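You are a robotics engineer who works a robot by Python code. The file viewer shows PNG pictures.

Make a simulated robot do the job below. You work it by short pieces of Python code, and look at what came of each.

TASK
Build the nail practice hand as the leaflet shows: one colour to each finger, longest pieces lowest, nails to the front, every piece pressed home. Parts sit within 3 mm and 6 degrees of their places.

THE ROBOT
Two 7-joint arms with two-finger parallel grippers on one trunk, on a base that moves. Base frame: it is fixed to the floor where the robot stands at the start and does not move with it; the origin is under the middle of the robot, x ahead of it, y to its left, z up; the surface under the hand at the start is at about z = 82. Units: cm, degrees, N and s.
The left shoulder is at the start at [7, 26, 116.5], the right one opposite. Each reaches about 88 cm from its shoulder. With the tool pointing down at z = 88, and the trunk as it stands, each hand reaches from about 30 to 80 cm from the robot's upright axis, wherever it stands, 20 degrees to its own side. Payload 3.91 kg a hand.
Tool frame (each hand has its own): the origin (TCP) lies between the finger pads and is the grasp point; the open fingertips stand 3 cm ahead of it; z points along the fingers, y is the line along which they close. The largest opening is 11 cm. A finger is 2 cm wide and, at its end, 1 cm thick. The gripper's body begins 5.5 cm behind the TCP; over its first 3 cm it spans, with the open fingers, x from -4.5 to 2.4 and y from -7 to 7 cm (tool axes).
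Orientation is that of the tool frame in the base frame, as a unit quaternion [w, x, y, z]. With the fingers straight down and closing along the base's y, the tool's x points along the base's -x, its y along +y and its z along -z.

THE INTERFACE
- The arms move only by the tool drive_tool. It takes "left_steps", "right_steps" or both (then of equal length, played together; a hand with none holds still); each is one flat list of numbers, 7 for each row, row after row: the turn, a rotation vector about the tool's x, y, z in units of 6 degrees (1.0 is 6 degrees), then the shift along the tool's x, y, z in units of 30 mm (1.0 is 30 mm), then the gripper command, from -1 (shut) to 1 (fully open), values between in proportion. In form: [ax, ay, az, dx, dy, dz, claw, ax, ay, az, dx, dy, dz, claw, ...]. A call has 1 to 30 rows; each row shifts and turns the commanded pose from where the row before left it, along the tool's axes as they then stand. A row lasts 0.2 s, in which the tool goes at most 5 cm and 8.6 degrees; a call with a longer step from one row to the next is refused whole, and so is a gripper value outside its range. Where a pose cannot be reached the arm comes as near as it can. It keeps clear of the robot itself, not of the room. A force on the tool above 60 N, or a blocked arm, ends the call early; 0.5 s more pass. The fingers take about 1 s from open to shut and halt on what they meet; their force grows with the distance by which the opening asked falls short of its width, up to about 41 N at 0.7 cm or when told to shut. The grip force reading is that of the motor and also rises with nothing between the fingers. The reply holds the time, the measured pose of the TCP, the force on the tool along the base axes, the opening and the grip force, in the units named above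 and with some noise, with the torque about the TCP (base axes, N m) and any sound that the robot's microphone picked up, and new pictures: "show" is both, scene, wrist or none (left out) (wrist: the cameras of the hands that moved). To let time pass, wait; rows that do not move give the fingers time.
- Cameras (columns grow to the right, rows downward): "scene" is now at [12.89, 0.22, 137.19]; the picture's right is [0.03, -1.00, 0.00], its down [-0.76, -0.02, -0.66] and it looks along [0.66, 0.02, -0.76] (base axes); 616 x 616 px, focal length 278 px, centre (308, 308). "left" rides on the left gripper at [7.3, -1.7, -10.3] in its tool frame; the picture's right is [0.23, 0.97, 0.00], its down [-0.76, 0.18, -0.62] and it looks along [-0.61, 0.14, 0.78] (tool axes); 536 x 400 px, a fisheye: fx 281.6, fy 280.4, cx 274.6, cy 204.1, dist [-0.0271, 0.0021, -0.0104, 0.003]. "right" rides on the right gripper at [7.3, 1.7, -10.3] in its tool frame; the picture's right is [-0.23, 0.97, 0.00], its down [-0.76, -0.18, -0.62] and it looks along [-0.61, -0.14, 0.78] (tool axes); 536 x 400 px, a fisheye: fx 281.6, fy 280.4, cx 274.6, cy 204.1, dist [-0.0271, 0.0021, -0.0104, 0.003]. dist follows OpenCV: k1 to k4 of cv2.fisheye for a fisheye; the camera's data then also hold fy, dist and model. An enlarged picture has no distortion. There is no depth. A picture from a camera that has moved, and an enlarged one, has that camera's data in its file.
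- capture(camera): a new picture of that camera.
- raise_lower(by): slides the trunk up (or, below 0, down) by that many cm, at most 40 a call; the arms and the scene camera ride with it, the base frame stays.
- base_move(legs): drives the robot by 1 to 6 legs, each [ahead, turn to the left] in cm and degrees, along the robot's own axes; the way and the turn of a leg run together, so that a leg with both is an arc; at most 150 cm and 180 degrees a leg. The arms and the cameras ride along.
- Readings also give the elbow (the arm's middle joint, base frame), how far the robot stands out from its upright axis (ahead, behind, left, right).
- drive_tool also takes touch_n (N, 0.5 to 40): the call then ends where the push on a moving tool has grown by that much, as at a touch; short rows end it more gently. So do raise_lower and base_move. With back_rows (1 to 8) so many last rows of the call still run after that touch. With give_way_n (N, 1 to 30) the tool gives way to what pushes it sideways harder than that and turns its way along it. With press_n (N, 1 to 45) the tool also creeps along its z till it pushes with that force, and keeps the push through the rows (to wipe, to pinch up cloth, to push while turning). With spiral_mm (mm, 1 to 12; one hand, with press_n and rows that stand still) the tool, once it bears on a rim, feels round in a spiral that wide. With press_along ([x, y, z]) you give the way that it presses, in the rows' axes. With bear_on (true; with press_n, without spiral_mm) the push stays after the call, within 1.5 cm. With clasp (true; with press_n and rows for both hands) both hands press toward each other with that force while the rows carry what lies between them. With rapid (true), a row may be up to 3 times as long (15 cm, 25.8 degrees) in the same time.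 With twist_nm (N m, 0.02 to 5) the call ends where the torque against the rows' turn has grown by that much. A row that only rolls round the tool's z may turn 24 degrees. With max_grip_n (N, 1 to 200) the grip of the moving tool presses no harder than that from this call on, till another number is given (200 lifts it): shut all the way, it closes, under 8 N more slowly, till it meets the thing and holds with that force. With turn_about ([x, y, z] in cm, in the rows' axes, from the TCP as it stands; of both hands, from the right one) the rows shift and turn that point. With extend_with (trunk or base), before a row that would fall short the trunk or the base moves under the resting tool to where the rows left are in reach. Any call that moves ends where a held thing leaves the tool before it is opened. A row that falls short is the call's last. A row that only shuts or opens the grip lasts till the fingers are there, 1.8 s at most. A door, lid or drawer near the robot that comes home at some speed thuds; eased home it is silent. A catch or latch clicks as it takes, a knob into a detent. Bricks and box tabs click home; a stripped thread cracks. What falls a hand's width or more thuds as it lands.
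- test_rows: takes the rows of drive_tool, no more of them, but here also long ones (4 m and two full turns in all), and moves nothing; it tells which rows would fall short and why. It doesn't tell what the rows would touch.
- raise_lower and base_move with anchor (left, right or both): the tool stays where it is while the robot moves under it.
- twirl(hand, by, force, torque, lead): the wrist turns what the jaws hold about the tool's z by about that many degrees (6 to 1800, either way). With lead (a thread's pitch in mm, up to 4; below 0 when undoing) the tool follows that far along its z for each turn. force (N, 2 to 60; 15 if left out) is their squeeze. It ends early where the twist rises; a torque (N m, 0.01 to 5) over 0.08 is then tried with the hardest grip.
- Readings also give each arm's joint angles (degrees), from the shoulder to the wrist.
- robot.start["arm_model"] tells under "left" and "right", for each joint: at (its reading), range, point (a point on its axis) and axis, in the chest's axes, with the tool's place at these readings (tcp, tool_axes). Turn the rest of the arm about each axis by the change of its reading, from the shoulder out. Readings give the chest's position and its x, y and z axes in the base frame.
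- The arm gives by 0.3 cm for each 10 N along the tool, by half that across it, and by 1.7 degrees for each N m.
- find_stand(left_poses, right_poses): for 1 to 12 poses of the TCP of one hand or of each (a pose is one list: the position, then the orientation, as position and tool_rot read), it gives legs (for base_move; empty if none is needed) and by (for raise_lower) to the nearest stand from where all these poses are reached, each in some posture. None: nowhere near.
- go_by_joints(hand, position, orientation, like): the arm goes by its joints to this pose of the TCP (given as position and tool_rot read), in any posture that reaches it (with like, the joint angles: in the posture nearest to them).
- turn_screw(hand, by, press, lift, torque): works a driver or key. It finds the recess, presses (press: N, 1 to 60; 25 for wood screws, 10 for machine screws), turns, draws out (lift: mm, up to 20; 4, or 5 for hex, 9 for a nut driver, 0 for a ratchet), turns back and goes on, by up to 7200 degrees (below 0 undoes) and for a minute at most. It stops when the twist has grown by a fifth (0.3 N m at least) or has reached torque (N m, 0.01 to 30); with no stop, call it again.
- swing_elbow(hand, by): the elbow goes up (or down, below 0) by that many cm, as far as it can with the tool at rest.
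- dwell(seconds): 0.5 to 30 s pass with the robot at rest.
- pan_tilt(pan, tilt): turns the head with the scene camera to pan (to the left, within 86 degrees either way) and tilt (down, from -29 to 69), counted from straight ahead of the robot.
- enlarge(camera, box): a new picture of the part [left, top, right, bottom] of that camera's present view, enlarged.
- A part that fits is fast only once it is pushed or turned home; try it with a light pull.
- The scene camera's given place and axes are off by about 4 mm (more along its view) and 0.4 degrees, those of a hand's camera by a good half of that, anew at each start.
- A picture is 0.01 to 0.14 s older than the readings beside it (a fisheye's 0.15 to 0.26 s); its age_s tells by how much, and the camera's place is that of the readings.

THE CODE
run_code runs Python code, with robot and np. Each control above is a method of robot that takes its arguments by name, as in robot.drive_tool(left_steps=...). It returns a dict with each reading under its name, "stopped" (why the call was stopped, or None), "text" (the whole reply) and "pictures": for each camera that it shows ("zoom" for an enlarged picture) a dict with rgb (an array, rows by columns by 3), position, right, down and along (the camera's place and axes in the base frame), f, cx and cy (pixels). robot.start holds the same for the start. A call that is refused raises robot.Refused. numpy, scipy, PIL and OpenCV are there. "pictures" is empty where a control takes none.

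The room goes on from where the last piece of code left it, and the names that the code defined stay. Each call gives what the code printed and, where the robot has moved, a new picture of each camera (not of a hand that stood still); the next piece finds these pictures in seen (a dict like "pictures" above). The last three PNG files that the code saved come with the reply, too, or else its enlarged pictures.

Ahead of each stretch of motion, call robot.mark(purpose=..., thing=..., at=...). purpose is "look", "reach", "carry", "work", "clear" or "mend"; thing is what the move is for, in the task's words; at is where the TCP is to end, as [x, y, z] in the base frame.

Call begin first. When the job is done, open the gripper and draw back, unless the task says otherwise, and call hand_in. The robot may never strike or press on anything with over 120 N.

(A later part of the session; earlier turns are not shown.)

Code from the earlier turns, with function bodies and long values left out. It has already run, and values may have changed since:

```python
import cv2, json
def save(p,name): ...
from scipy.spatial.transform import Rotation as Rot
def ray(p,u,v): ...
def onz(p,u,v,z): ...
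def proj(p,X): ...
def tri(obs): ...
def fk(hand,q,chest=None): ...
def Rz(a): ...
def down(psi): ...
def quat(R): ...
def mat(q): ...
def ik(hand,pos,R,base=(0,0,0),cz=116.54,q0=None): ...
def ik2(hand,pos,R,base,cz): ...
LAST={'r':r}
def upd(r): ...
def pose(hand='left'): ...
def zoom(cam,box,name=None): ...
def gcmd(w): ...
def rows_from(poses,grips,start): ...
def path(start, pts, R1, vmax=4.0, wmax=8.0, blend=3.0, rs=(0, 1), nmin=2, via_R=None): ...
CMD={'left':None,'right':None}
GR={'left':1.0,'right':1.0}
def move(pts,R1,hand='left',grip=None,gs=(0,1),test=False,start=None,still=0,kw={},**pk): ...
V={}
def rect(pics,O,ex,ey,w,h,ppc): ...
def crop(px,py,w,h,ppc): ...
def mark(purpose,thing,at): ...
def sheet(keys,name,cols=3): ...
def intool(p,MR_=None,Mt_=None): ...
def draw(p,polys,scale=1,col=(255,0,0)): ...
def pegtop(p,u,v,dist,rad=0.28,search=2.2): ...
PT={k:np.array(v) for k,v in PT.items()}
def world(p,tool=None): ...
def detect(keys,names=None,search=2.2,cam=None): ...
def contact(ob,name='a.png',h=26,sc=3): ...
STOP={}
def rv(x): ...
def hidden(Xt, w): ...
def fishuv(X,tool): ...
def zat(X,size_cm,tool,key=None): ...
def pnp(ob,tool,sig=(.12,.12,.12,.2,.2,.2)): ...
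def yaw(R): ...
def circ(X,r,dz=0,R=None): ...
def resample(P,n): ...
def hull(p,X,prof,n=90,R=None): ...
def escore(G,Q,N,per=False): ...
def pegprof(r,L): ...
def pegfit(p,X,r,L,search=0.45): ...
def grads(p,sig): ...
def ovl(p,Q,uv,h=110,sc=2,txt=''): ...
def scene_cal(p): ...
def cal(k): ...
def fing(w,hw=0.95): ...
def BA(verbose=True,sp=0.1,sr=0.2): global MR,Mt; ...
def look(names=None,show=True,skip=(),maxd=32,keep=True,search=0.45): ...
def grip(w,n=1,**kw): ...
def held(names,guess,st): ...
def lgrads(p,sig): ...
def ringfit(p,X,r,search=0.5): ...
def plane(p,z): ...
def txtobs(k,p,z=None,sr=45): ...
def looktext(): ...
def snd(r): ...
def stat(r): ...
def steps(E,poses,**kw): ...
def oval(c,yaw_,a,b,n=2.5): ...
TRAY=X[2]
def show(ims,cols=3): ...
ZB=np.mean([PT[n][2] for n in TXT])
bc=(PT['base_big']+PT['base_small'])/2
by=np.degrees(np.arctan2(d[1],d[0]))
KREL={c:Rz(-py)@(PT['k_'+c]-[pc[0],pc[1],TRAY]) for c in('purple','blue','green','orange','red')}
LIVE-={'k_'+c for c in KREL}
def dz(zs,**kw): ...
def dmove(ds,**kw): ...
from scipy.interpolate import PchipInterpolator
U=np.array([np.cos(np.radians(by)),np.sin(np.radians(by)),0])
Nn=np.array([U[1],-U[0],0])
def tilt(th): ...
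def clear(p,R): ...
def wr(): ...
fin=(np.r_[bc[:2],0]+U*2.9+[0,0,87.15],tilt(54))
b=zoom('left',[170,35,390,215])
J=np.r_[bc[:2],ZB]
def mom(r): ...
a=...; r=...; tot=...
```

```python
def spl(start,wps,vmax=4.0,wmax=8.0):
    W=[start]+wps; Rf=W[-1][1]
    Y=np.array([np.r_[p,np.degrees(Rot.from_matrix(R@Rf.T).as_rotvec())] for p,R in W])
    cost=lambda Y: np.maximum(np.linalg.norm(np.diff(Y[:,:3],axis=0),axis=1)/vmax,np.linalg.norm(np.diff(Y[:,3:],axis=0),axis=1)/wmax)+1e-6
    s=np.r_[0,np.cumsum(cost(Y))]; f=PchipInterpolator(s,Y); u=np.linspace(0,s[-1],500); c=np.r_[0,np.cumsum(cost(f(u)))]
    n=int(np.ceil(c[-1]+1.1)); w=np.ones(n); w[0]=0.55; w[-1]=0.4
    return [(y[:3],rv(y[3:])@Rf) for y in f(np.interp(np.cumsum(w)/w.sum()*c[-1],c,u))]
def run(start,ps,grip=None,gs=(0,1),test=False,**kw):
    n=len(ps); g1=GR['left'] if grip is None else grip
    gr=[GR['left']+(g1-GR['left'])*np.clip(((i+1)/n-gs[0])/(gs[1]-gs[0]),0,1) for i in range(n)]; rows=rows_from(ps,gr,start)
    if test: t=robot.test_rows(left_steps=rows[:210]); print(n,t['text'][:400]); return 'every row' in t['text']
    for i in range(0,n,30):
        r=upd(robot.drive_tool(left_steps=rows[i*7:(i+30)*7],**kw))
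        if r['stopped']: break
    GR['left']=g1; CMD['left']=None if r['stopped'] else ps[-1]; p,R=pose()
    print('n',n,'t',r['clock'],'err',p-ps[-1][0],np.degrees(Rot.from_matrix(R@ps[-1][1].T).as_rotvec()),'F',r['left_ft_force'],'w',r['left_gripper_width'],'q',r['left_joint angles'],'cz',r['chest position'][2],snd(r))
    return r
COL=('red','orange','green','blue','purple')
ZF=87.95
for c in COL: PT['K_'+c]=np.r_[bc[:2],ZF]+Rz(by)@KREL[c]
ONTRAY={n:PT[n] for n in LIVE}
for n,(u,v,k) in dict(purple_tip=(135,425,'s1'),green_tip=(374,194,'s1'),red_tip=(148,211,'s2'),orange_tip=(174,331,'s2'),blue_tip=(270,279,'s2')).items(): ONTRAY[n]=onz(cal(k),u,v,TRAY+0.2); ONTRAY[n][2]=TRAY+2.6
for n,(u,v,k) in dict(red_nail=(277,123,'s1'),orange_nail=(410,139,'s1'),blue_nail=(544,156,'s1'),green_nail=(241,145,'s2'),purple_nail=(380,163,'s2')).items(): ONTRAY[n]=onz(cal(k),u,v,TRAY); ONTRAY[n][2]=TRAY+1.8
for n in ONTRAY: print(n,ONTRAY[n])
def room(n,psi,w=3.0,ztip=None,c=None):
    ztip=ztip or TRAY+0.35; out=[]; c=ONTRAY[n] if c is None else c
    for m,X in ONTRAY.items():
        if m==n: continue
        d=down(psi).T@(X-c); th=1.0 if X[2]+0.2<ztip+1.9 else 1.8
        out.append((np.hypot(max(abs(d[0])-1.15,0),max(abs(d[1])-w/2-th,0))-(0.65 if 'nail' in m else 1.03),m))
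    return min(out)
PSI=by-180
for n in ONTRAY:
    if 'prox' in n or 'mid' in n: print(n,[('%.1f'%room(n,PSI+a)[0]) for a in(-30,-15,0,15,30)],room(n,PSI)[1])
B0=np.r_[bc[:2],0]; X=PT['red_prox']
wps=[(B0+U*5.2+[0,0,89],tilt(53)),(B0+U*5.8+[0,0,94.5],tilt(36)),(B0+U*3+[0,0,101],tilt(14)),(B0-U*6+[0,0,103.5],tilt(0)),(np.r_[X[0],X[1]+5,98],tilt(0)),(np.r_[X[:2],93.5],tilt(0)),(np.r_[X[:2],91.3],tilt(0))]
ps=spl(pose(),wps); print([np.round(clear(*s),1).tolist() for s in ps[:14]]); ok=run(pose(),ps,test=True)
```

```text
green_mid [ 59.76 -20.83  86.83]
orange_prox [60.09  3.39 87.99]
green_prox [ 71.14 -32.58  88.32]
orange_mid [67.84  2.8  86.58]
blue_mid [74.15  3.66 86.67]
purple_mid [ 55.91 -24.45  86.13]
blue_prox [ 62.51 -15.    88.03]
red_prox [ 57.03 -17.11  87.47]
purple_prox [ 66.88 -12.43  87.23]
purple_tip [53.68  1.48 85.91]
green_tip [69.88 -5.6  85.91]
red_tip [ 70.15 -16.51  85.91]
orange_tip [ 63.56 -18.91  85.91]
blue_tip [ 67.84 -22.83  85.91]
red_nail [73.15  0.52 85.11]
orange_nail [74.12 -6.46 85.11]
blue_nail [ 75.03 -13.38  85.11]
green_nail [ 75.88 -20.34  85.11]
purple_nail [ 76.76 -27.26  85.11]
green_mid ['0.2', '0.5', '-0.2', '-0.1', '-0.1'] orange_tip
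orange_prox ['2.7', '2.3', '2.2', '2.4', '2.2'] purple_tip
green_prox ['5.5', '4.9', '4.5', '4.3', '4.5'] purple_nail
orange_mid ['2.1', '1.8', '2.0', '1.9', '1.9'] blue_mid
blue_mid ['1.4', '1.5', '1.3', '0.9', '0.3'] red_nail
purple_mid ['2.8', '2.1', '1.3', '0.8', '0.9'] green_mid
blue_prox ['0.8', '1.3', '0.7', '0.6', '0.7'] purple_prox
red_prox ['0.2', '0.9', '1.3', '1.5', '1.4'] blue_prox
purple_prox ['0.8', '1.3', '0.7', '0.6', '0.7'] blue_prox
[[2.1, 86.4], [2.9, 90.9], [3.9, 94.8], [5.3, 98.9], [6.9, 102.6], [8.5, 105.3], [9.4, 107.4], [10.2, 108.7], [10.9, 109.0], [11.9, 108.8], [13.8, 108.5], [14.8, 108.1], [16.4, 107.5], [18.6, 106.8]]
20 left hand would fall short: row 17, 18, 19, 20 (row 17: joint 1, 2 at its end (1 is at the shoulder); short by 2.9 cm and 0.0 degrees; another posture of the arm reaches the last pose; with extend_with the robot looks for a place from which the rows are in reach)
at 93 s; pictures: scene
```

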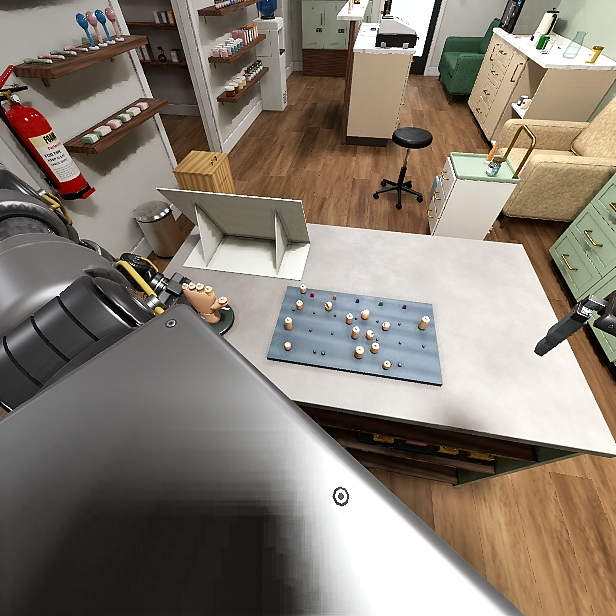

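```python
tail=[(np.r_[X[0],X[1]+5,98],tilt(0)),(np.r_[X[:2],93.5],tilt(0)),(np.r_[X[:2],91.3],tilt(0))]
def P_(u,z,th,n=0): return (B0+U*u+Nn*n+[0,0,z],tilt(th))
var={'a':[P_(5.2,89,53),P_(4.2,93.6,30),P_(1.2,96,7),P_(0,103,0),P_(-8,103.5,0)],
'b':[P_(6.5,89.8,54),P_(7,92,45,4),P_(4,97,20,7),P_(-4,100,0,7)],
'c':[P_(5.2,89,53),P_(5.8,98,54),P_(2,104,50),P_(-10,103,35),P_(-22,101,15)],
'd':[P_(8,91,54),P_(9,93,25),P_(8,98,0),P_(3,103.5,0),P_(-8,103.5,0)],
'e':[P_(8,91,54),P_(8,93,54,6),P_(-4,96,45,8),P_(-18,98,25,6)]}
for k,w in var.items():
    ps=spl(pose(),w+tail); print(k,end=' '); run(pose(),ps,test=True)
```

```text
a 22 left hand would fall short: row 19, 20, 21, 22 (row 19: joint 1, 2 at its end (1 is at the shoulder); short by 3.1 cm and 0.0 degrees; another posture of the arm reaches the last pose; with extend_with the robot looks for a place from which the rows are in reach)
b 21 every row is in reach
c 19 every row is in reach
d 25 left hand would fall short: row 22, 23, 24, 25 (row 22: joint 1, 2 at its end (1 is at the shoulder); short by 3.5 cm and 0.0 degrees; another posture of the arm reaches the last pose; with extend_with the robot looks for a place from which the rows are in reach)
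e 19 every row is in reach
at 93 s; pictures: scene
```

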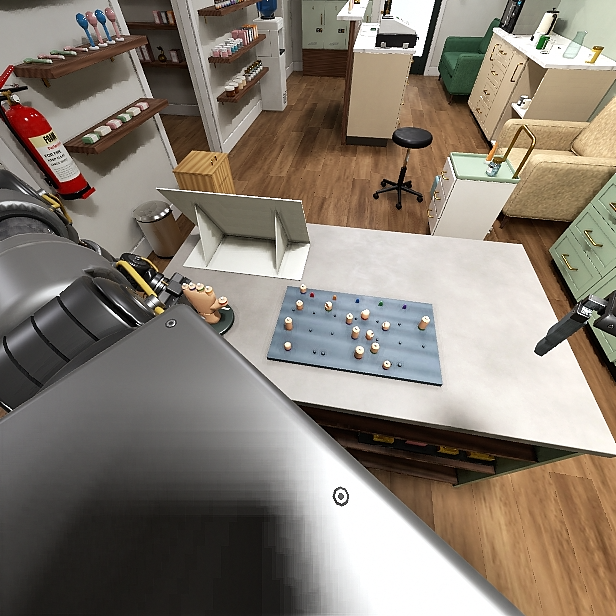

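```python
mark('clear','wrist piece',B0+U*5.8+[0,0,98])
r=grip(6.4); stat(r)
ps=spl(pose(),var['c']+tail); print(min(clear(*s)[0] for s in ps))
if run(pose(),ps,test=True):
    mark('reach','red long piece',np.r_[X[:2],86.7])
    r=run(pose(),ps,grip=gcmd(3.2),gs=(0.55,0.9))
    E,st=look()
    print(E[1].T@(PT['red_prox']-E[0]),np.degrees(Rot.from_matrix(E[1]@tilt(0).T).as_rotvec()))
```

```text
grip None w 6.37 gf 0.0 F [0.7, -0.4, 0.9] pos [56.61, 29.39, 87.18] []
stopped None pos [56.61, 29.39, 87.18] F [0.7, -0.4, 0.9] [0.06, -0.47, 0.63] T [0.0, -0.01, 0.0] w 6.37 gf 0.0 t 93.7 ["left joints allow a turn about the tool's z of: [220.0, -120.0]"]
2.056757316858091
19 every row is in reach
n 19 t 97.4 err [-0.27  8.25  7.18] [-1.27 -0.85 -0.02] F [0.7, 1.1, -1.0] w 3.75 q [-66.2, 147.0, 42.5, 127.5, -50.5, -4.1, 112.8] cz 128.73 ['left hand out of reach, approached as far as the arm can: row 16 (row 16: joint 1, 2 at its end (1 is at the shoulder); short by 3.2 cm and 1.0 degrees)', "left joints allow a turn about the tool's z of: [280.0, -60.0]"]
T21 corr [ 0.09 -0.18 -0.08  0.1  -0.08  0.02] {'blue_mid': 0.022, 'green_mid': 0.022, 'orange_mid': 0.017, 'purple_prox': 0.011, 'red_prox': 0.025}
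[-7.83 -0.45 11.09] [-1.18 -0.93 -0.  ]
at 97 s; pictures: scene, left, marks_T21.png
```

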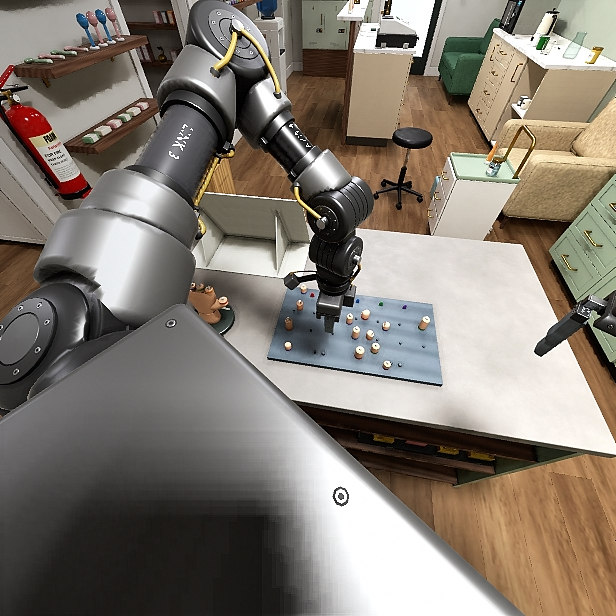

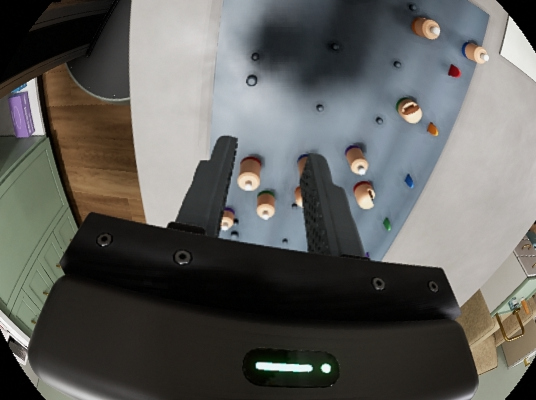

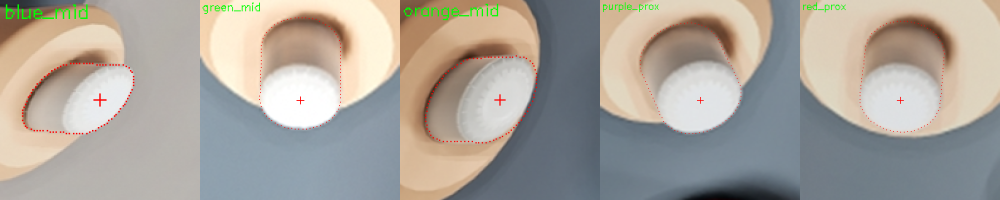

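```python
r=LAST['r']; q0=np.array(r['left_joint angles']); Ca=np.array(r['chest axes']).T; cp=np.array(r['chest position']); base=(cp[0],cp[1],-24.6)
for tg in ([57,-17.1,98],[57,-12,106],[57,0,108],[57,10,108]):
    q1,e,mg=ik('left',tg,tilt(0),base,cp[2],np.array([100,35,-118,125,-65,-15,115.])); print(tg,q1,e)
    for s in np.linspace(0,1,9):
        t,R,pts=fk('left',q0+(q1-q0)*s); print('   ',Ca@t+cp,(Ca@R)[:,2],'elbow',Ca@pts[3]+cp)
```

```text
[57, -17.1, 98] [ 102.89   25.36 -119.66  116.86  -63.42   -0.03  116.29] 7.793414337476283e-05
    [56.91 -8.83 98.56] [ 0.01 -0.02 -1.  ] elbow [ 60.93   9.43 139.92]
    [ 64.56   5.59 104.1 ] [ 0.17  0.05 -0.98] elbow [ 54.95  21.61 145.13]
    [ 63.9   15.9  104.43] [ 0.18  0.02 -0.98] elbow [ 47.81  31.87 143.03]
    [60.36 17.5  99.35] [ 0.12 -0.15 -0.98] elbow [ 43.37  37.74 135.07]
    [57.43 10.24 93.63] [ 0.01 -0.36 -0.93] elbow [ 43.92  37.85 125.24]
    [55.12 -1.45 91.3 ] [-0.14 -0.49 -0.86] elbow [ 49.13  32.47 118.27]
    [ 52.82 -11.77  92.25] [-0.27 -0.45 -0.85] elbow [ 56.33  23.31 117.55]
    [ 52.4  -17.07  94.31] [-0.25 -0.26 -0.93] elbow [ 61.77  12.81 123.82]
    [ 57.   -17.12  98.01] [ 0. -0. -1.] elbow [ 62.28   3.22 135.13]
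[57, -12, 106] [ 116.27   33.5  -120.74  126.58  -64.9     8.53  116.92] 0.00010860134261642758
    [56.91 -8.83 98.56] [ 0.01 -0.02 -1.  ] elbow [ 60.93   9.43 139.92]
    [ 64.12   5.16 105.1 ] [ 0.17  0.05 -0.98] elbow [ 54.61  21.25 146.06]
    [ 63.31  14.85 106.52] [ 0.18  0.   -0.98] elbow [ 47.15  31.49 144.67]
    [ 59.99  16.14 102.74] [ 0.13 -0.18 -0.98] elbow [ 42.61  37.65 137.29]
    [57.46  9.3  98.49] [ 0.02 -0.39 -0.92] elbow [ 43.32  38.37 128.1 ]
    [55.45 -1.2  97.41] [-0.13 -0.52 -0.84] elbow [ 48.77  33.93 122.02]
    [53.4  -9.91 99.09] [-0.25 -0.48 -0.84] elbow [ 55.97  26.08 122.42]
    [ 53.09 -13.61 101.65] [-0.24 -0.28 -0.93] elbow [ 60.89  17.22 129.84]
    [ 57.   -12.01 106.  ] [ 0. -0. -1.] elbow [ 60.23   9.54 141.93]
[57, 0, 108] [ 125.34   53.43 -125.79  135.78  -71.24    9.7   105.34] 0.00020495560919506076
    [56.91 -8.83 98.56] [ 0.01 -0.02 -1.  ] elbow [ 60.93   9.43 139.92]
    [ 63.91   5.21 105.99] [ 0.18  0.09 -0.98] elbow [ 54.51  20.03 147.29]
    [ 62.92  15.72 108.91] [ 0.2   0.09 -0.98] elbow [ 46.67  29.88 147.64]
    [ 59.13  19.02 106.35] [ 0.15 -0.05 -0.99] elbow [ 41.13  36.82 142.04]
    [ 56.21  15.   102.18] [ 0.07 -0.25 -0.97] elbow [ 40.28  39.5  133.92]
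    [ 54.58   7.22 100.14] [-0.05 -0.39 -0.92] elbow [ 44.11  37.91 127.63]
    [ 53.66   0.39 100.86] [-0.15 -0.39 -0.91] elbow [ 50.33  33.28 126.51]
    [ 54.15  -2.3  103.36] [-0.15 -0.25 -0.96] elbow [ 55.42  27.58 131.62]
    [ 57.    -0.01 107.99] [ 0. -0. -1.] elbow [ 56.1   22.68 141.45]
[57, 10, 108] [ 134.25   71.92 -130.48  136.1   -82.48   10.29   88.06] 0.00028028334195924216
    [56.91 -8.83 98.56] [ 0.01 -0.02 -1.  ] elbow [ 60.93   9.43 139.92]
    [ 64.45   5.62 107.08] [ 0.21  0.14 -0.97] elbow [ 54.32  18.89 148.43]
    [ 63.59  17.65 111.78] [ 0.24  0.19 -0.95] elbow [ 45.87  28.31 150.33]
    [ 59.18  23.59 110.39] [ 0.19  0.11 -0.98] elbow [ 39.05  35.79 146.17]
    [ 55.6   22.57 105.89] [ 0.11 -0.06 -0.99] elbow [ 36.34  39.98 138.71]
    [ 54.09  17.12 102.4 ] [ 0.03 -0.22 -0.98] elbow [ 38.21  40.61 131.77]
    [ 54.03  11.35 101.75] [-0.05 -0.27 -0.96] elbow [ 43.06  38.52 128.58]
    [ 55.04   8.51 103.69] [-0.07 -0.19 -0.98] elbow [ 47.99  35.26 130.59]
    [ 57.     9.99 107.99] [ 0. -0. -1.] elbow [ 49.95  32.47 137.03]
at 97 s; pictures: none, as the robot has not moved
```

```python
tg=[57,-14,104]
q1,e,mg=ik('left',tg,tilt(0),base,cp[2],np.array([100,35,-118,125,-65,-15,115.]))
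mark('mend','arm back to its usual posture',tg)
try:
    r=upd(robot.go_by_joints(hand='left',position=tg,orientation=[float(x) for x in quat(tilt(0))],like=[float(x) for x in q1])); stat(r); print(r['left_joint angles'])
except robot.Refused as ex: print('refused',ex)
```

```text
refused it found no way there; nothing moved
at 97 s; pictures: scene
```

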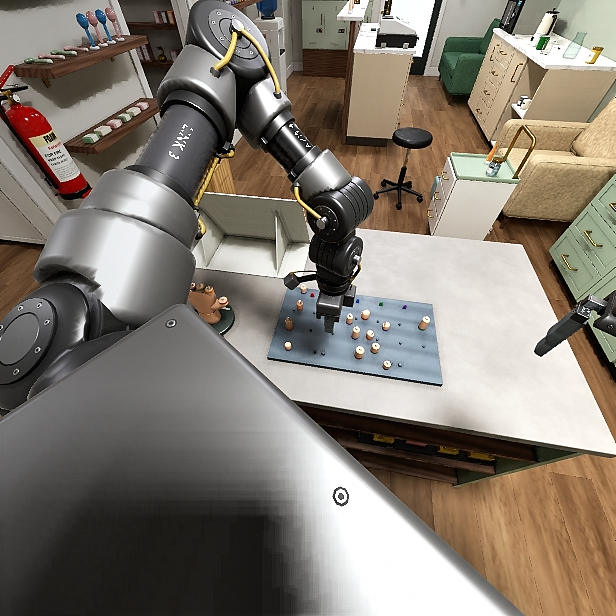

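```python
tg=[57,2,106]
q1,e,mg=ik('left',tg,tilt(0),base,cp[2],np.array([120,50,-125,135,-70,5,105.])); print(q1)
mark('mend','arm back to its usual posture',tg)
try:
    r=upd(robot.go_by_joints(hand='left',position=tg,orientation=[float(x) for x in quat(tilt(0))],like=[float(x) for x in q1])); stat(r); print(r['left_joint angles'])
    CMD['left']=None; GR['left']=gcmd(r['left_gripper_width'])
    ps=spl(pose(),tail)
    if r['left_joint angles'][0]>50 and run(pose(),ps,test=True):
        mark('reach','red long piece',np.r_[X[:2],86.7])
        r=run(pose(),ps,grip=gcmd(3.2),gs=(0,0.6))
        E,st=look()
        print(E[1].T@(PT['red_prox']-E[0]),np.degrees(Rot.from_matrix(E[1]@tilt(0).T).as_rotvec()))
except robot.Refused as ex: print('refused',ex)
```

```text
[ 122.75   57.23 -126.42  136.    -72.24    6.17  102.05]
stopped None pos [57.04, 2.08, 105.97] F [0.2, -0.1, -0.1] None T [-0.02, 0.01, 0.01] w 3.75 gf 0.0 t 104.1 []
[123.6, 56.9, -128.1, 135.9, -71.3, 6.0, 101.8]
8 every row is in reach
n 8 t 106.3 err [ 0.17 -0.43  0.29] [-0.24 -0.25  0.14] F [0.5, 0.8, 0.7] w 3.19 q [95.9, 23.0, -124.2, 111.1, -58.1, -6.1, 112.7] cz 128.7 ["left joints allow a turn about the tool's z of: [290.0, -60.0]"]
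T22 corr [-0.06 -0.08 -0.12 -0.04  0.04 -0.05] {'blue_prox': 0.008, 'purple_prox': 0.007, 'red_prox': 0.005}
[ 0.54 -0.09  3.99] [-0.27 -0.21  0.09]
at 106 s; pictures: scene, left, marks_T22.png
```

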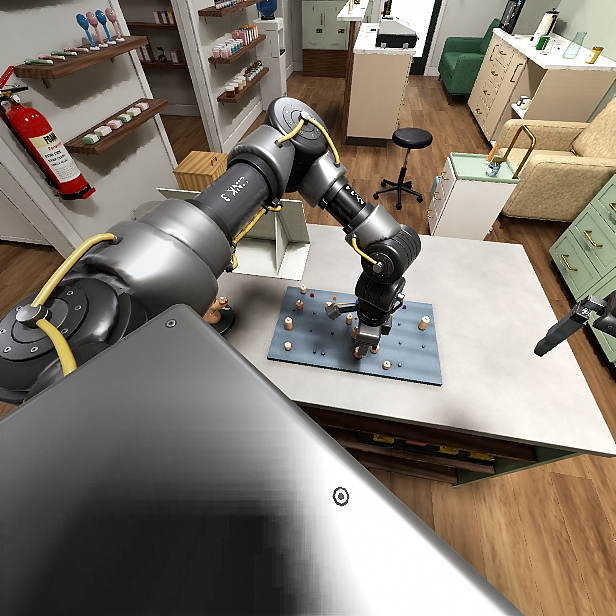

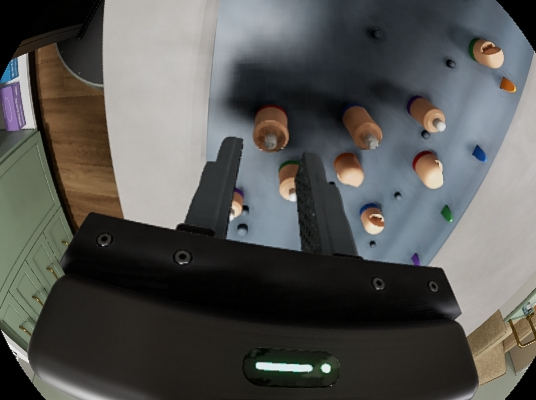

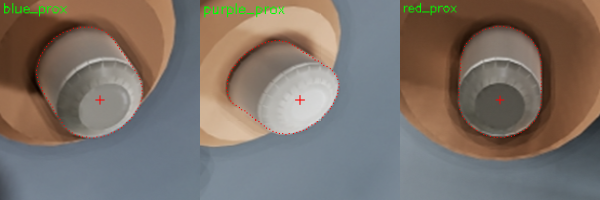

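```python
ZG=TRAY+0.4+3.05
def descend(E,c,z,R,mid=None):
    # lateral correction first, then straight down
    h=E[0][2]-z; zs=[z+h*s for s in(0.82,0.55,0.25,0.06,0)]; fr=[0.7,1,1,1,1]
    dr=Rot.from_matrix(R@E[1].T).as_rotvec()
    return [(np.r_[E[0][:2]+(np.array(c[:2])-E[0][:2])*f,zz],Rot.from_rotvec(dr*f).as_matrix()@E[1]) for f,zz in zip(fr,zs)]
def rerr(R,Rt): return np.degrees(Rot.from_matrix(R@Rt.T).as_rotvec())
r=run(E,descend(E,PT['red_prox'],ZG,tilt(0)))
E,st=look(); print(E[1].T@(PT['red_prox']-E[0]),rerr(E[1],tilt(0)))
```

```text
n 5 t 107.6 err [0.04 0.34 0.09] [ 0.41 -0.07  0.22] F [0.0, -0.4, -0.2] w 3.19 q [89.2, 23.3, -124.3, 107.0, -57.1, -10.3, 108.9] cz 128.91 ["left joints allow a turn about the tool's z of: [280.0, -70.0]"]
T23 corr [-0.14 -0.03  0.12  0.04 -0.08 -0.07] {'blue_prox': 0.01, 'purple_prox': 0.002, 'red_prox': 0.013}
[-0.31  0.09 -0.5 ] [ 0.44 -0.15  0.16]
at 108 s; pictures: scene, left, marks_T23.png
```

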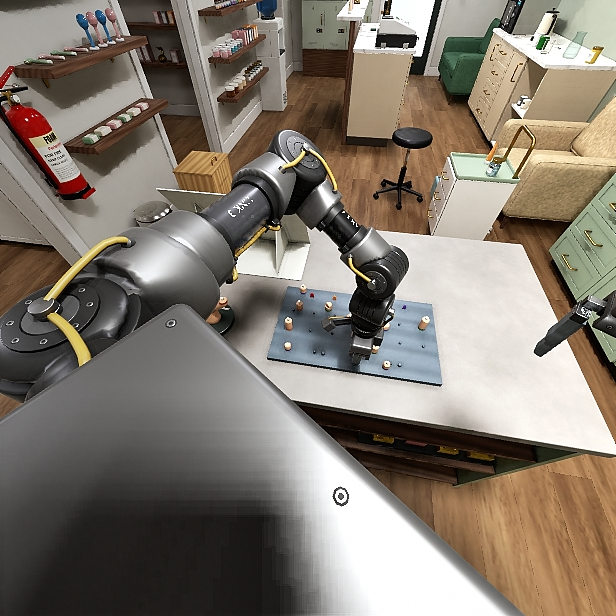

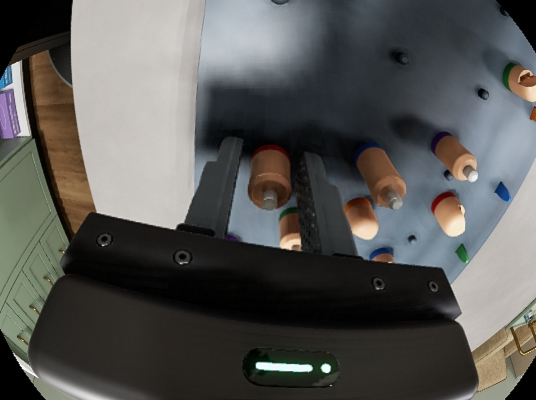

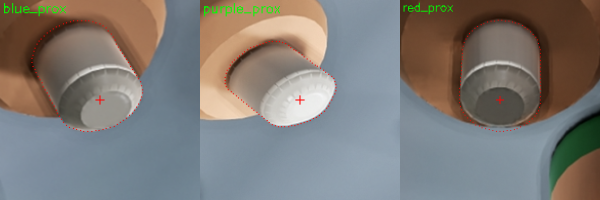

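```python
E0=E; g0=E[1].T@(PT['red_prox']-E[0])
r=grip(0,max_grip_n=8)
LIVE.discard('red_prox')
E,st=look(keep=False,show=False); g=E[1].T@(PT['red_prox']-E[0]); print(g0,g,rerr(E[1],tilt(0)))
H,ims=held(['red_prox'],[g0],st); print(H)
V['hp']=zat(E[0]+E[1]@np.array([0,0,1.3]),6.5,E)
def piece(X,h,r): return [circ(X,r,-0.68-h),circ(X,r,-0.68-h+0.45),circ(X,r-0.03,-0.68-0.25),circ(X,0.345,0)]
hh=PT['red_prox'][2]-0.68-TRAY
show([draw(world(V['hp'],E),piece(E[0]+E[1]@H['red_prox'],hh,1.05),1.8),ims[0]])
```

```text
grip None w 2.07 gf 9.3 F [0.1, -0.9, 1.1] pos [57.0, -16.75, 86.83] []
T24 corr [-0.08 -0.04 -0.09 -0.    0.   -0.05] {'blue_prox': 0.007, 'purple_prox': 0.006}
[-0.31  0.09 -0.5 ] [-0.32  0.1  -0.73] [ 0.4  -0.07  0.18]
{'red_prox': array([-0.54,  0.03, -0.5 ])}
at 109 s; pictures: scene, left, v015.png
```

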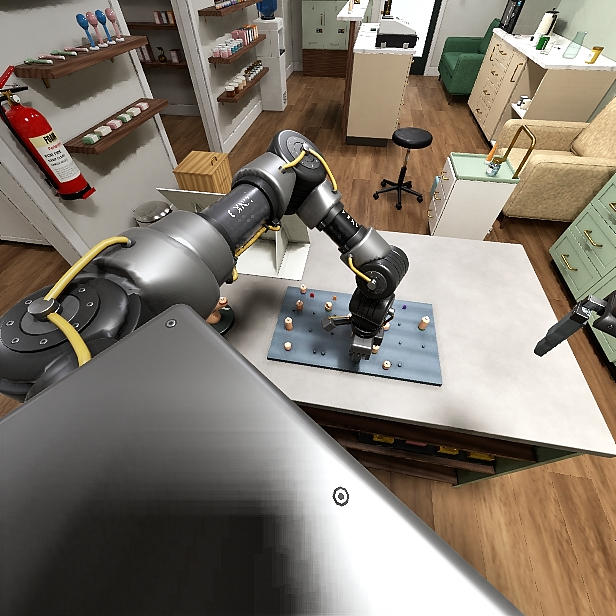

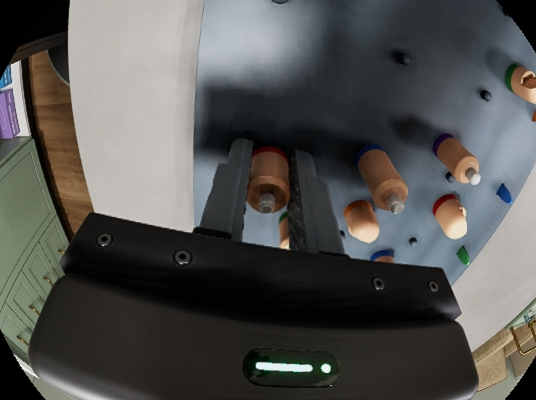

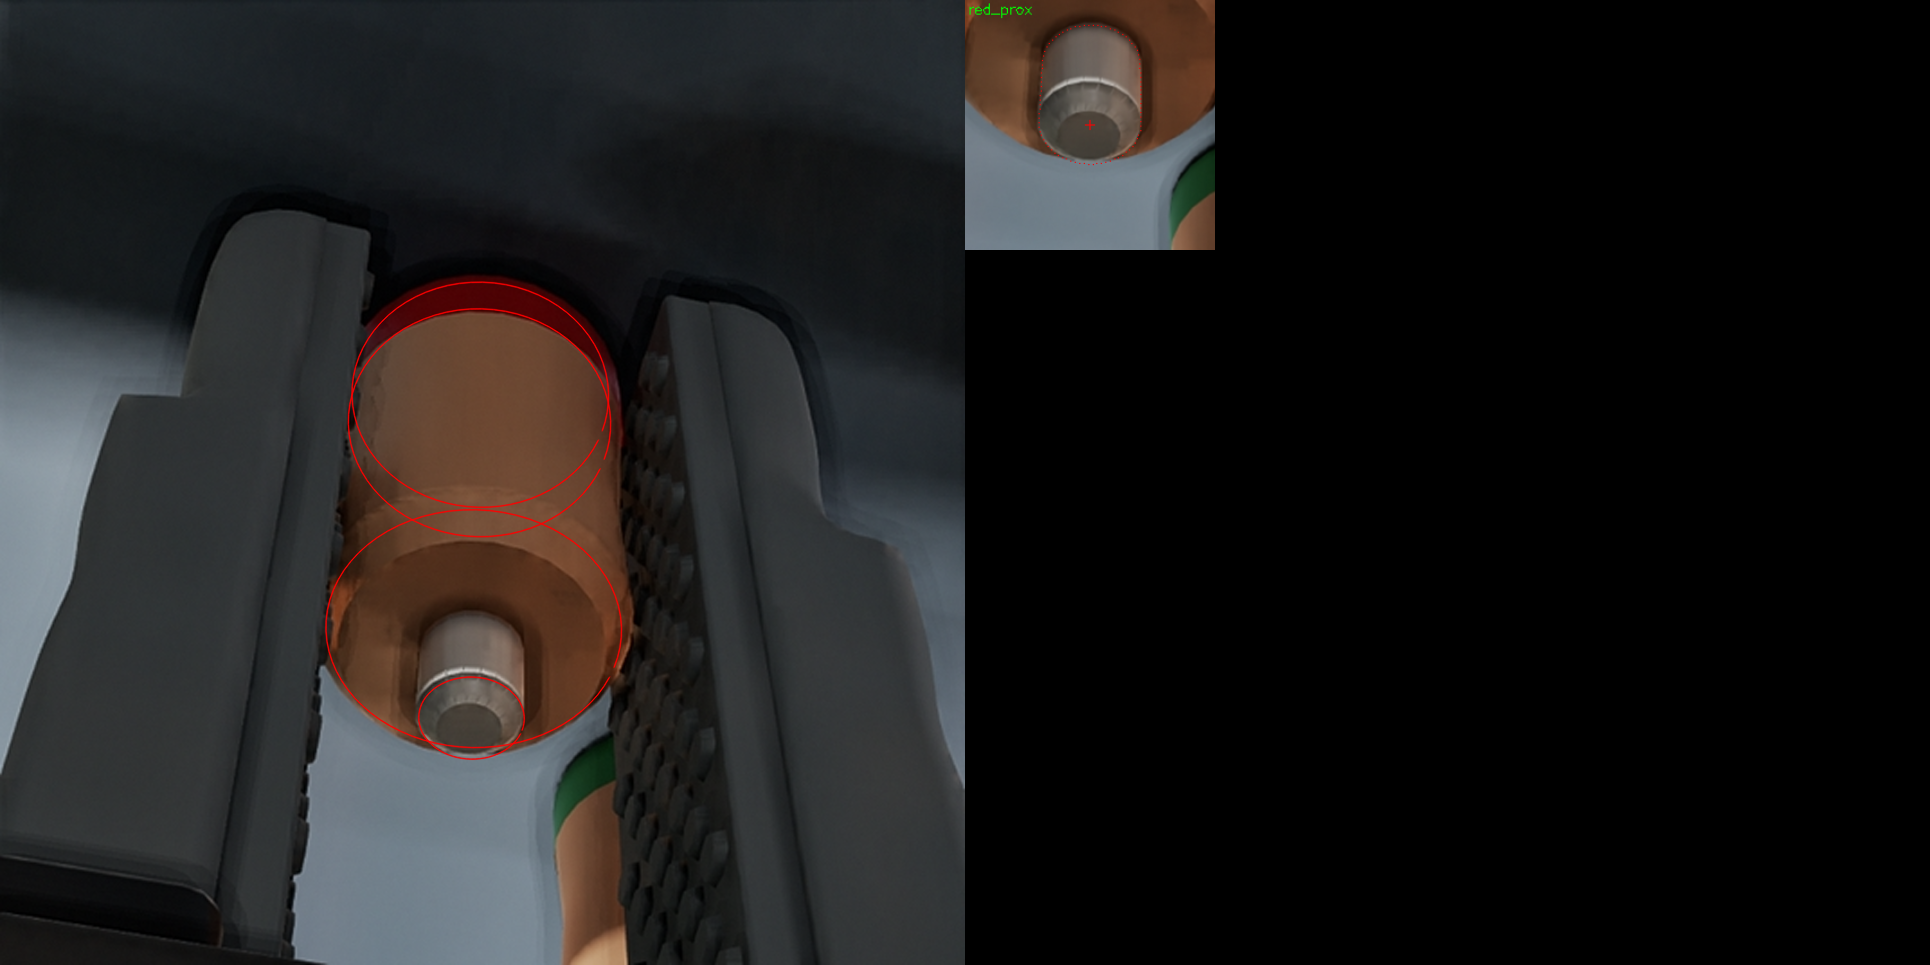

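```python
pin_px={'s1':[(168,198),(411,231),(536,247),(397,333)],'s2':[(223,235),(352,253),(221,343),(356,363),(494,382),(302,482)]}
PIN={}
for k,l in pin_px.items():
    for u,v in l: PIN['pin%d'%len(PIN)]=onz(cal(k),u,v,TRAY+0.45)
print(PIN)
ims=[]; tool=STOP['T24']
for n,X_ in PIN.items():
    uv=fishuv(X_,tool)[0]
    if 14<uv[0]<522 and 10<uv[1]<390 and not hidden(tool[1].T@(X_-tool[0]),2.07):
        p=zat(X_,3.0,tool,'T24_'+n); p['stop']='T24'; ims.append(draw(cal('T24_'+n),[X_[None]])); print(n)
p=cal('T02_orange_mid'); ims.append(p['rgb']); ims.append(V['T01_orange_mid']['rgb'])
show(ims,4)
```

```text
{'pin0': array([66.4 ,  4.26, 83.76]), 'pin1': array([67.96, -7.99, 83.76]), 'pin2': array([ 68.81, -14.12,  83.76]), 'pin3': array([61.9 , -8.8 , 83.76]), 'pin4': array([ 69.58, -20.26,  83.76]), 'pin5': array([ 70.34, -26.4 ,  83.76]), 'pin6': array([ 63.38, -21.09,  83.76]), 'pin7': array([ 64.12, -27.2 ,  83.76]), 'pin8': array([ 64.94, -33.33,  83.76]), 'pin9': array([ 57.29, -25.55,  83.76])}
pin1
pin2
pin3
pin4
at 109 s; pictures: v016.png
```

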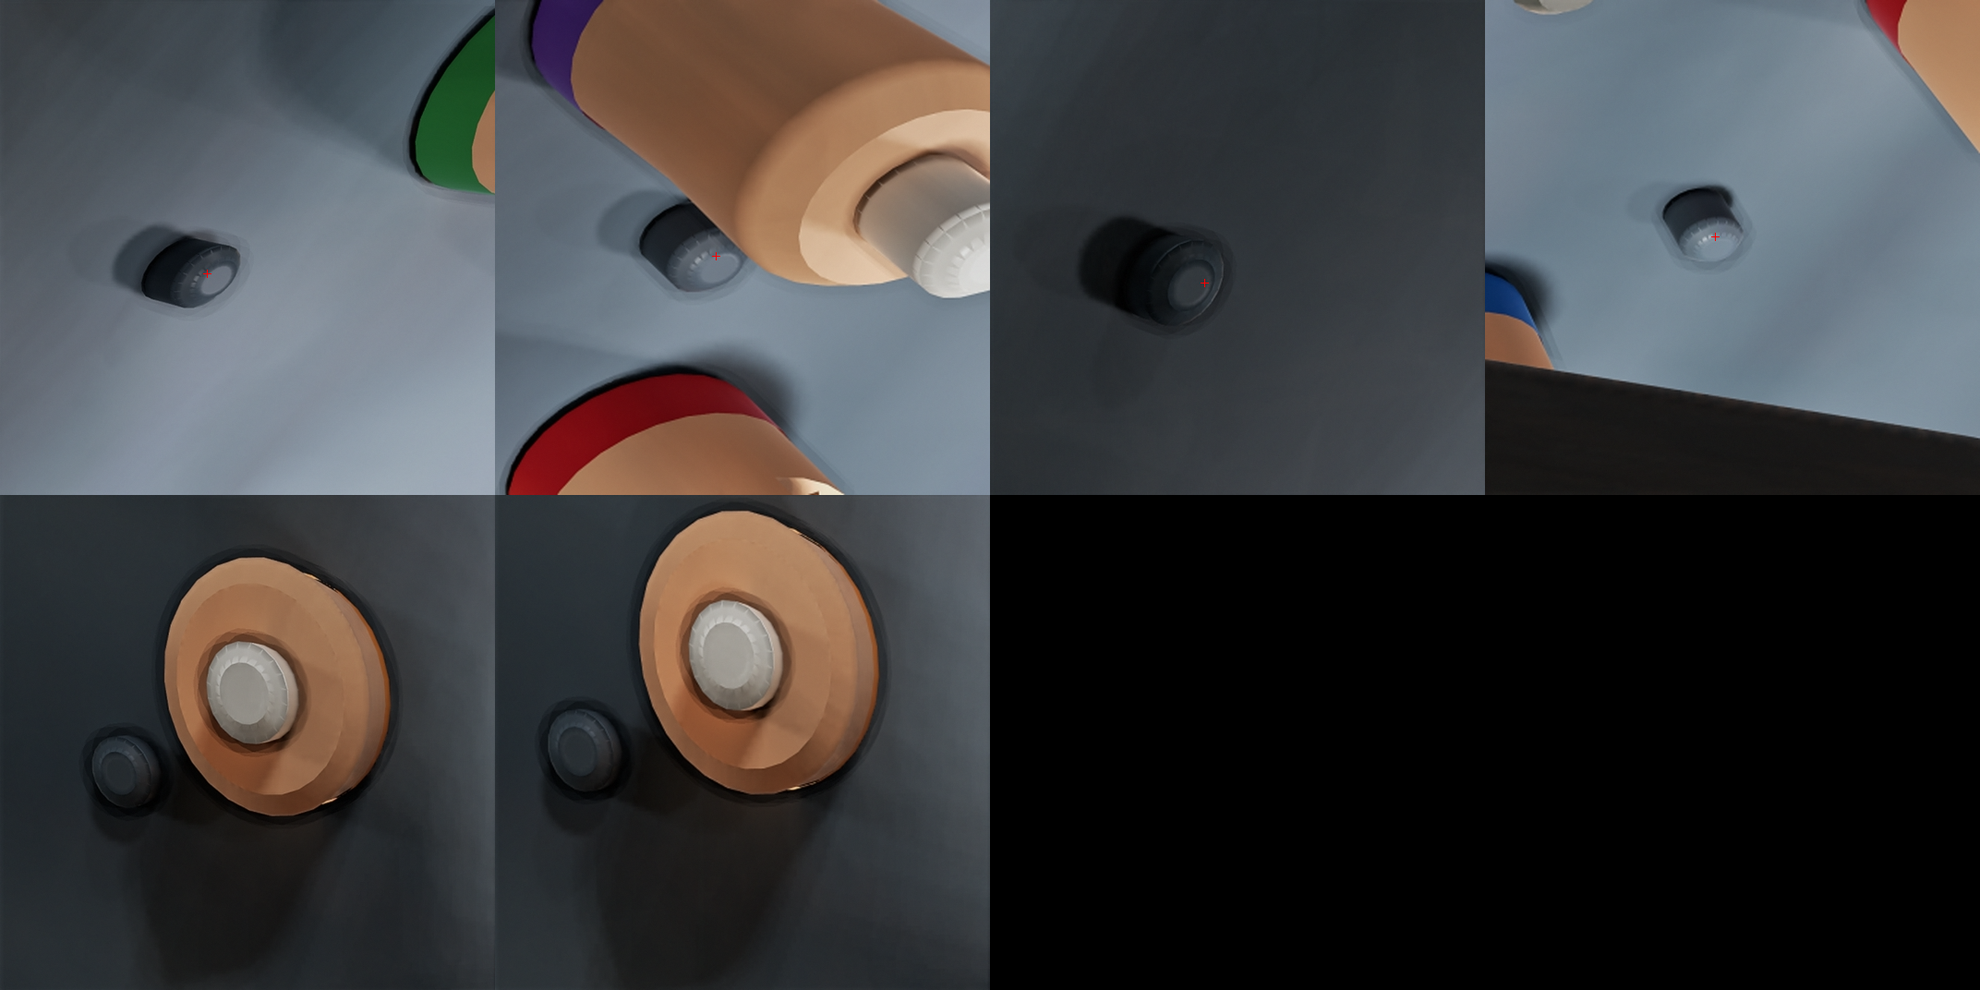

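```python
def lg2(p,sig):
    ch=cv2.GaussianBlur(np.log(p['rgb'].astype(np.float32).mean(2)+6),(0,0),sig)[...,None].repeat(3,2)*0.6
    return cv2.Sobel(ch,cv2.CV_32F,1,0,ksize=1)*sig,cv2.Sobel(ch,cv2.CV_32F,0,1,ksize=1)*sig
def shiftfit(p,X,Q,N,G,search):
    ppc=p['f']/np.linalg.norm(X-p['position']); u0=proj(p,X)[0]-0.5
    st=max(0.5,ppc*0.012); a=np.arange(-search*ppc,search*ppc+st,st); sh=np.stack(np.meshgrid(a,a),2).reshape(-1,2)
    s=escore(G,Q[None]+sh[:,None],N); b=sh[s.argmax()]
    a=np.linspace(-1.5*st,1.5*st,13); sh=b+np.stack(np.meshgrid(a,a),2).reshape(-1,2); s=escore(G,Q[None]+sh[:,None],N); b=sh[s.argmax()]
    return u0+b,s.max(),Q+b
PD=[0.31,0.55,0.15]
def pinfit(p,X,search=0.3,d=None):
    r,L,rt=d or PD
    Q1,N1=hull(p,X,[(r-0.11,0.11),(r,0),(r,-(L-0.12))],70); Q2,N2=hull(p,X,[(rt,0.125)],30)
    ppc=p['f']/np.linalg.norm(X-p['position'])
    return shiftfit(p,X,np.vstack([Q1,Q2]),np.vstack([N1,N2]),lg2(p,max(0.6,ppc*0.008)),search)
for k,n in(('T24_pin1','pin1'),('T24_pin4','pin4'),('T24_pin3','pin3'),('T01_orange_mid','pin0')):
    res=[(pinfit(cal(k),PIN[n],0.25,(r_,L_,rt))[1],r_,L_,rt) for r_ in(0.28,0.3,0.32) for L_ in(0.45,0.5,0.55,0.6) for rt in(0.13,0.15,0.17)]
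    print(k,np.round(sorted(res)[-2:],3).tolist())
```

```text
T24_pin1 [[0.507, 0.32, 0.6, 0.17], [0.538, 0.32, 0.6, 0.15]]
T24_pin4 [[0.38, 0.32, 0.6, 0.15], [0.39, 0.32, 0.6, 0.17]]
T24_pin3 [[0.368, 0.32, 0.5, 0.17], [0.368, 0.32, 0.5, 0.15]]
T01_orange_mid [[0.488, 0.32, 0.5, 0.15], [0.49, 0.32, 0.5, 0.17]]
at 109 s; pictures: none, as the robot has not moved
```

```python
PD=[0.32,0.6,0.155]
for n in PIN: PT[n]=PIN[n]+[0,0,0.02]
HT={n:X_ for n,X_ in ONTRAY.items()}
def blocked(X_,cam,parts,skip=None):
    P=X_+np.linspace(0.01,1,300)[:,None]*(cam-X_)
    for m,Y in parts.items():
        if m==skip: continue
        r_=0.75 if 'nail' in m else 1.05
        if ((np.hypot(P[:,0]-Y[0],P[:,1]-Y[1])<r_+0.35)&(P[:,2]<Y[2]-0.3)).any() or ((np.hypot(P[:,0]-Y[0],P[:,1]-Y[1])<0.75)&(P[:,2]<Y[2]+0.3)).any(): return True
    return False
def thumb(p,Q,uv,txt,s=160):
    h=int(np.ptp(Q,axis=0).max()*0.85)+2; im=ovl(p,Q,uv,h=h,sc=max(1,int(round(s/(2*h+1)))),txt=''); im=cv2.resize(im,(s,s),interpolation=cv2.INTER_AREA)
    cv2.putText(im,txt,(2,12),0,0.42,(0,255,0),1); return im
NB=[];ims=[];done=set()
for k in list(V):
    if not(k in('s1','s2') or ('stop' in V[k] and V[k]['stop'] in('A','B','C','T01','T02','T08','T21','T22','T24') and k[0] in 'lmT')): continue
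    p=cal(k); st_=V[k].get('stop','S')
    for n in PIN:
        u,v=proj(p,PT[n])[0]; ppc=p['f']/np.linalg.norm(PT[n]-p['position']); H_,W_=p['rgb'].shape[:2]
        if (st_,n) in done or not(ppc<u<W_-ppc and ppc<v<H_-ppc) or blocked(PT[n],p['position'],HT): continue
        if 'tool' in V[k] and hidden(STOP[st_][1].T@(PT[n]-STOP[st_][0]),V[k]['grip']): continue
        uv,s,Q=pinfit(p,PT[n],0.22); NB.append((k,n,uv[0],uv[1])); done.add((st_,n)); ims.append(thumb(p,Q,uv,'%d %s %s'%(len(NB)-1,st_,n)))
show(ims,12)
```

```text
at 109 s; pictures: v017.png
```

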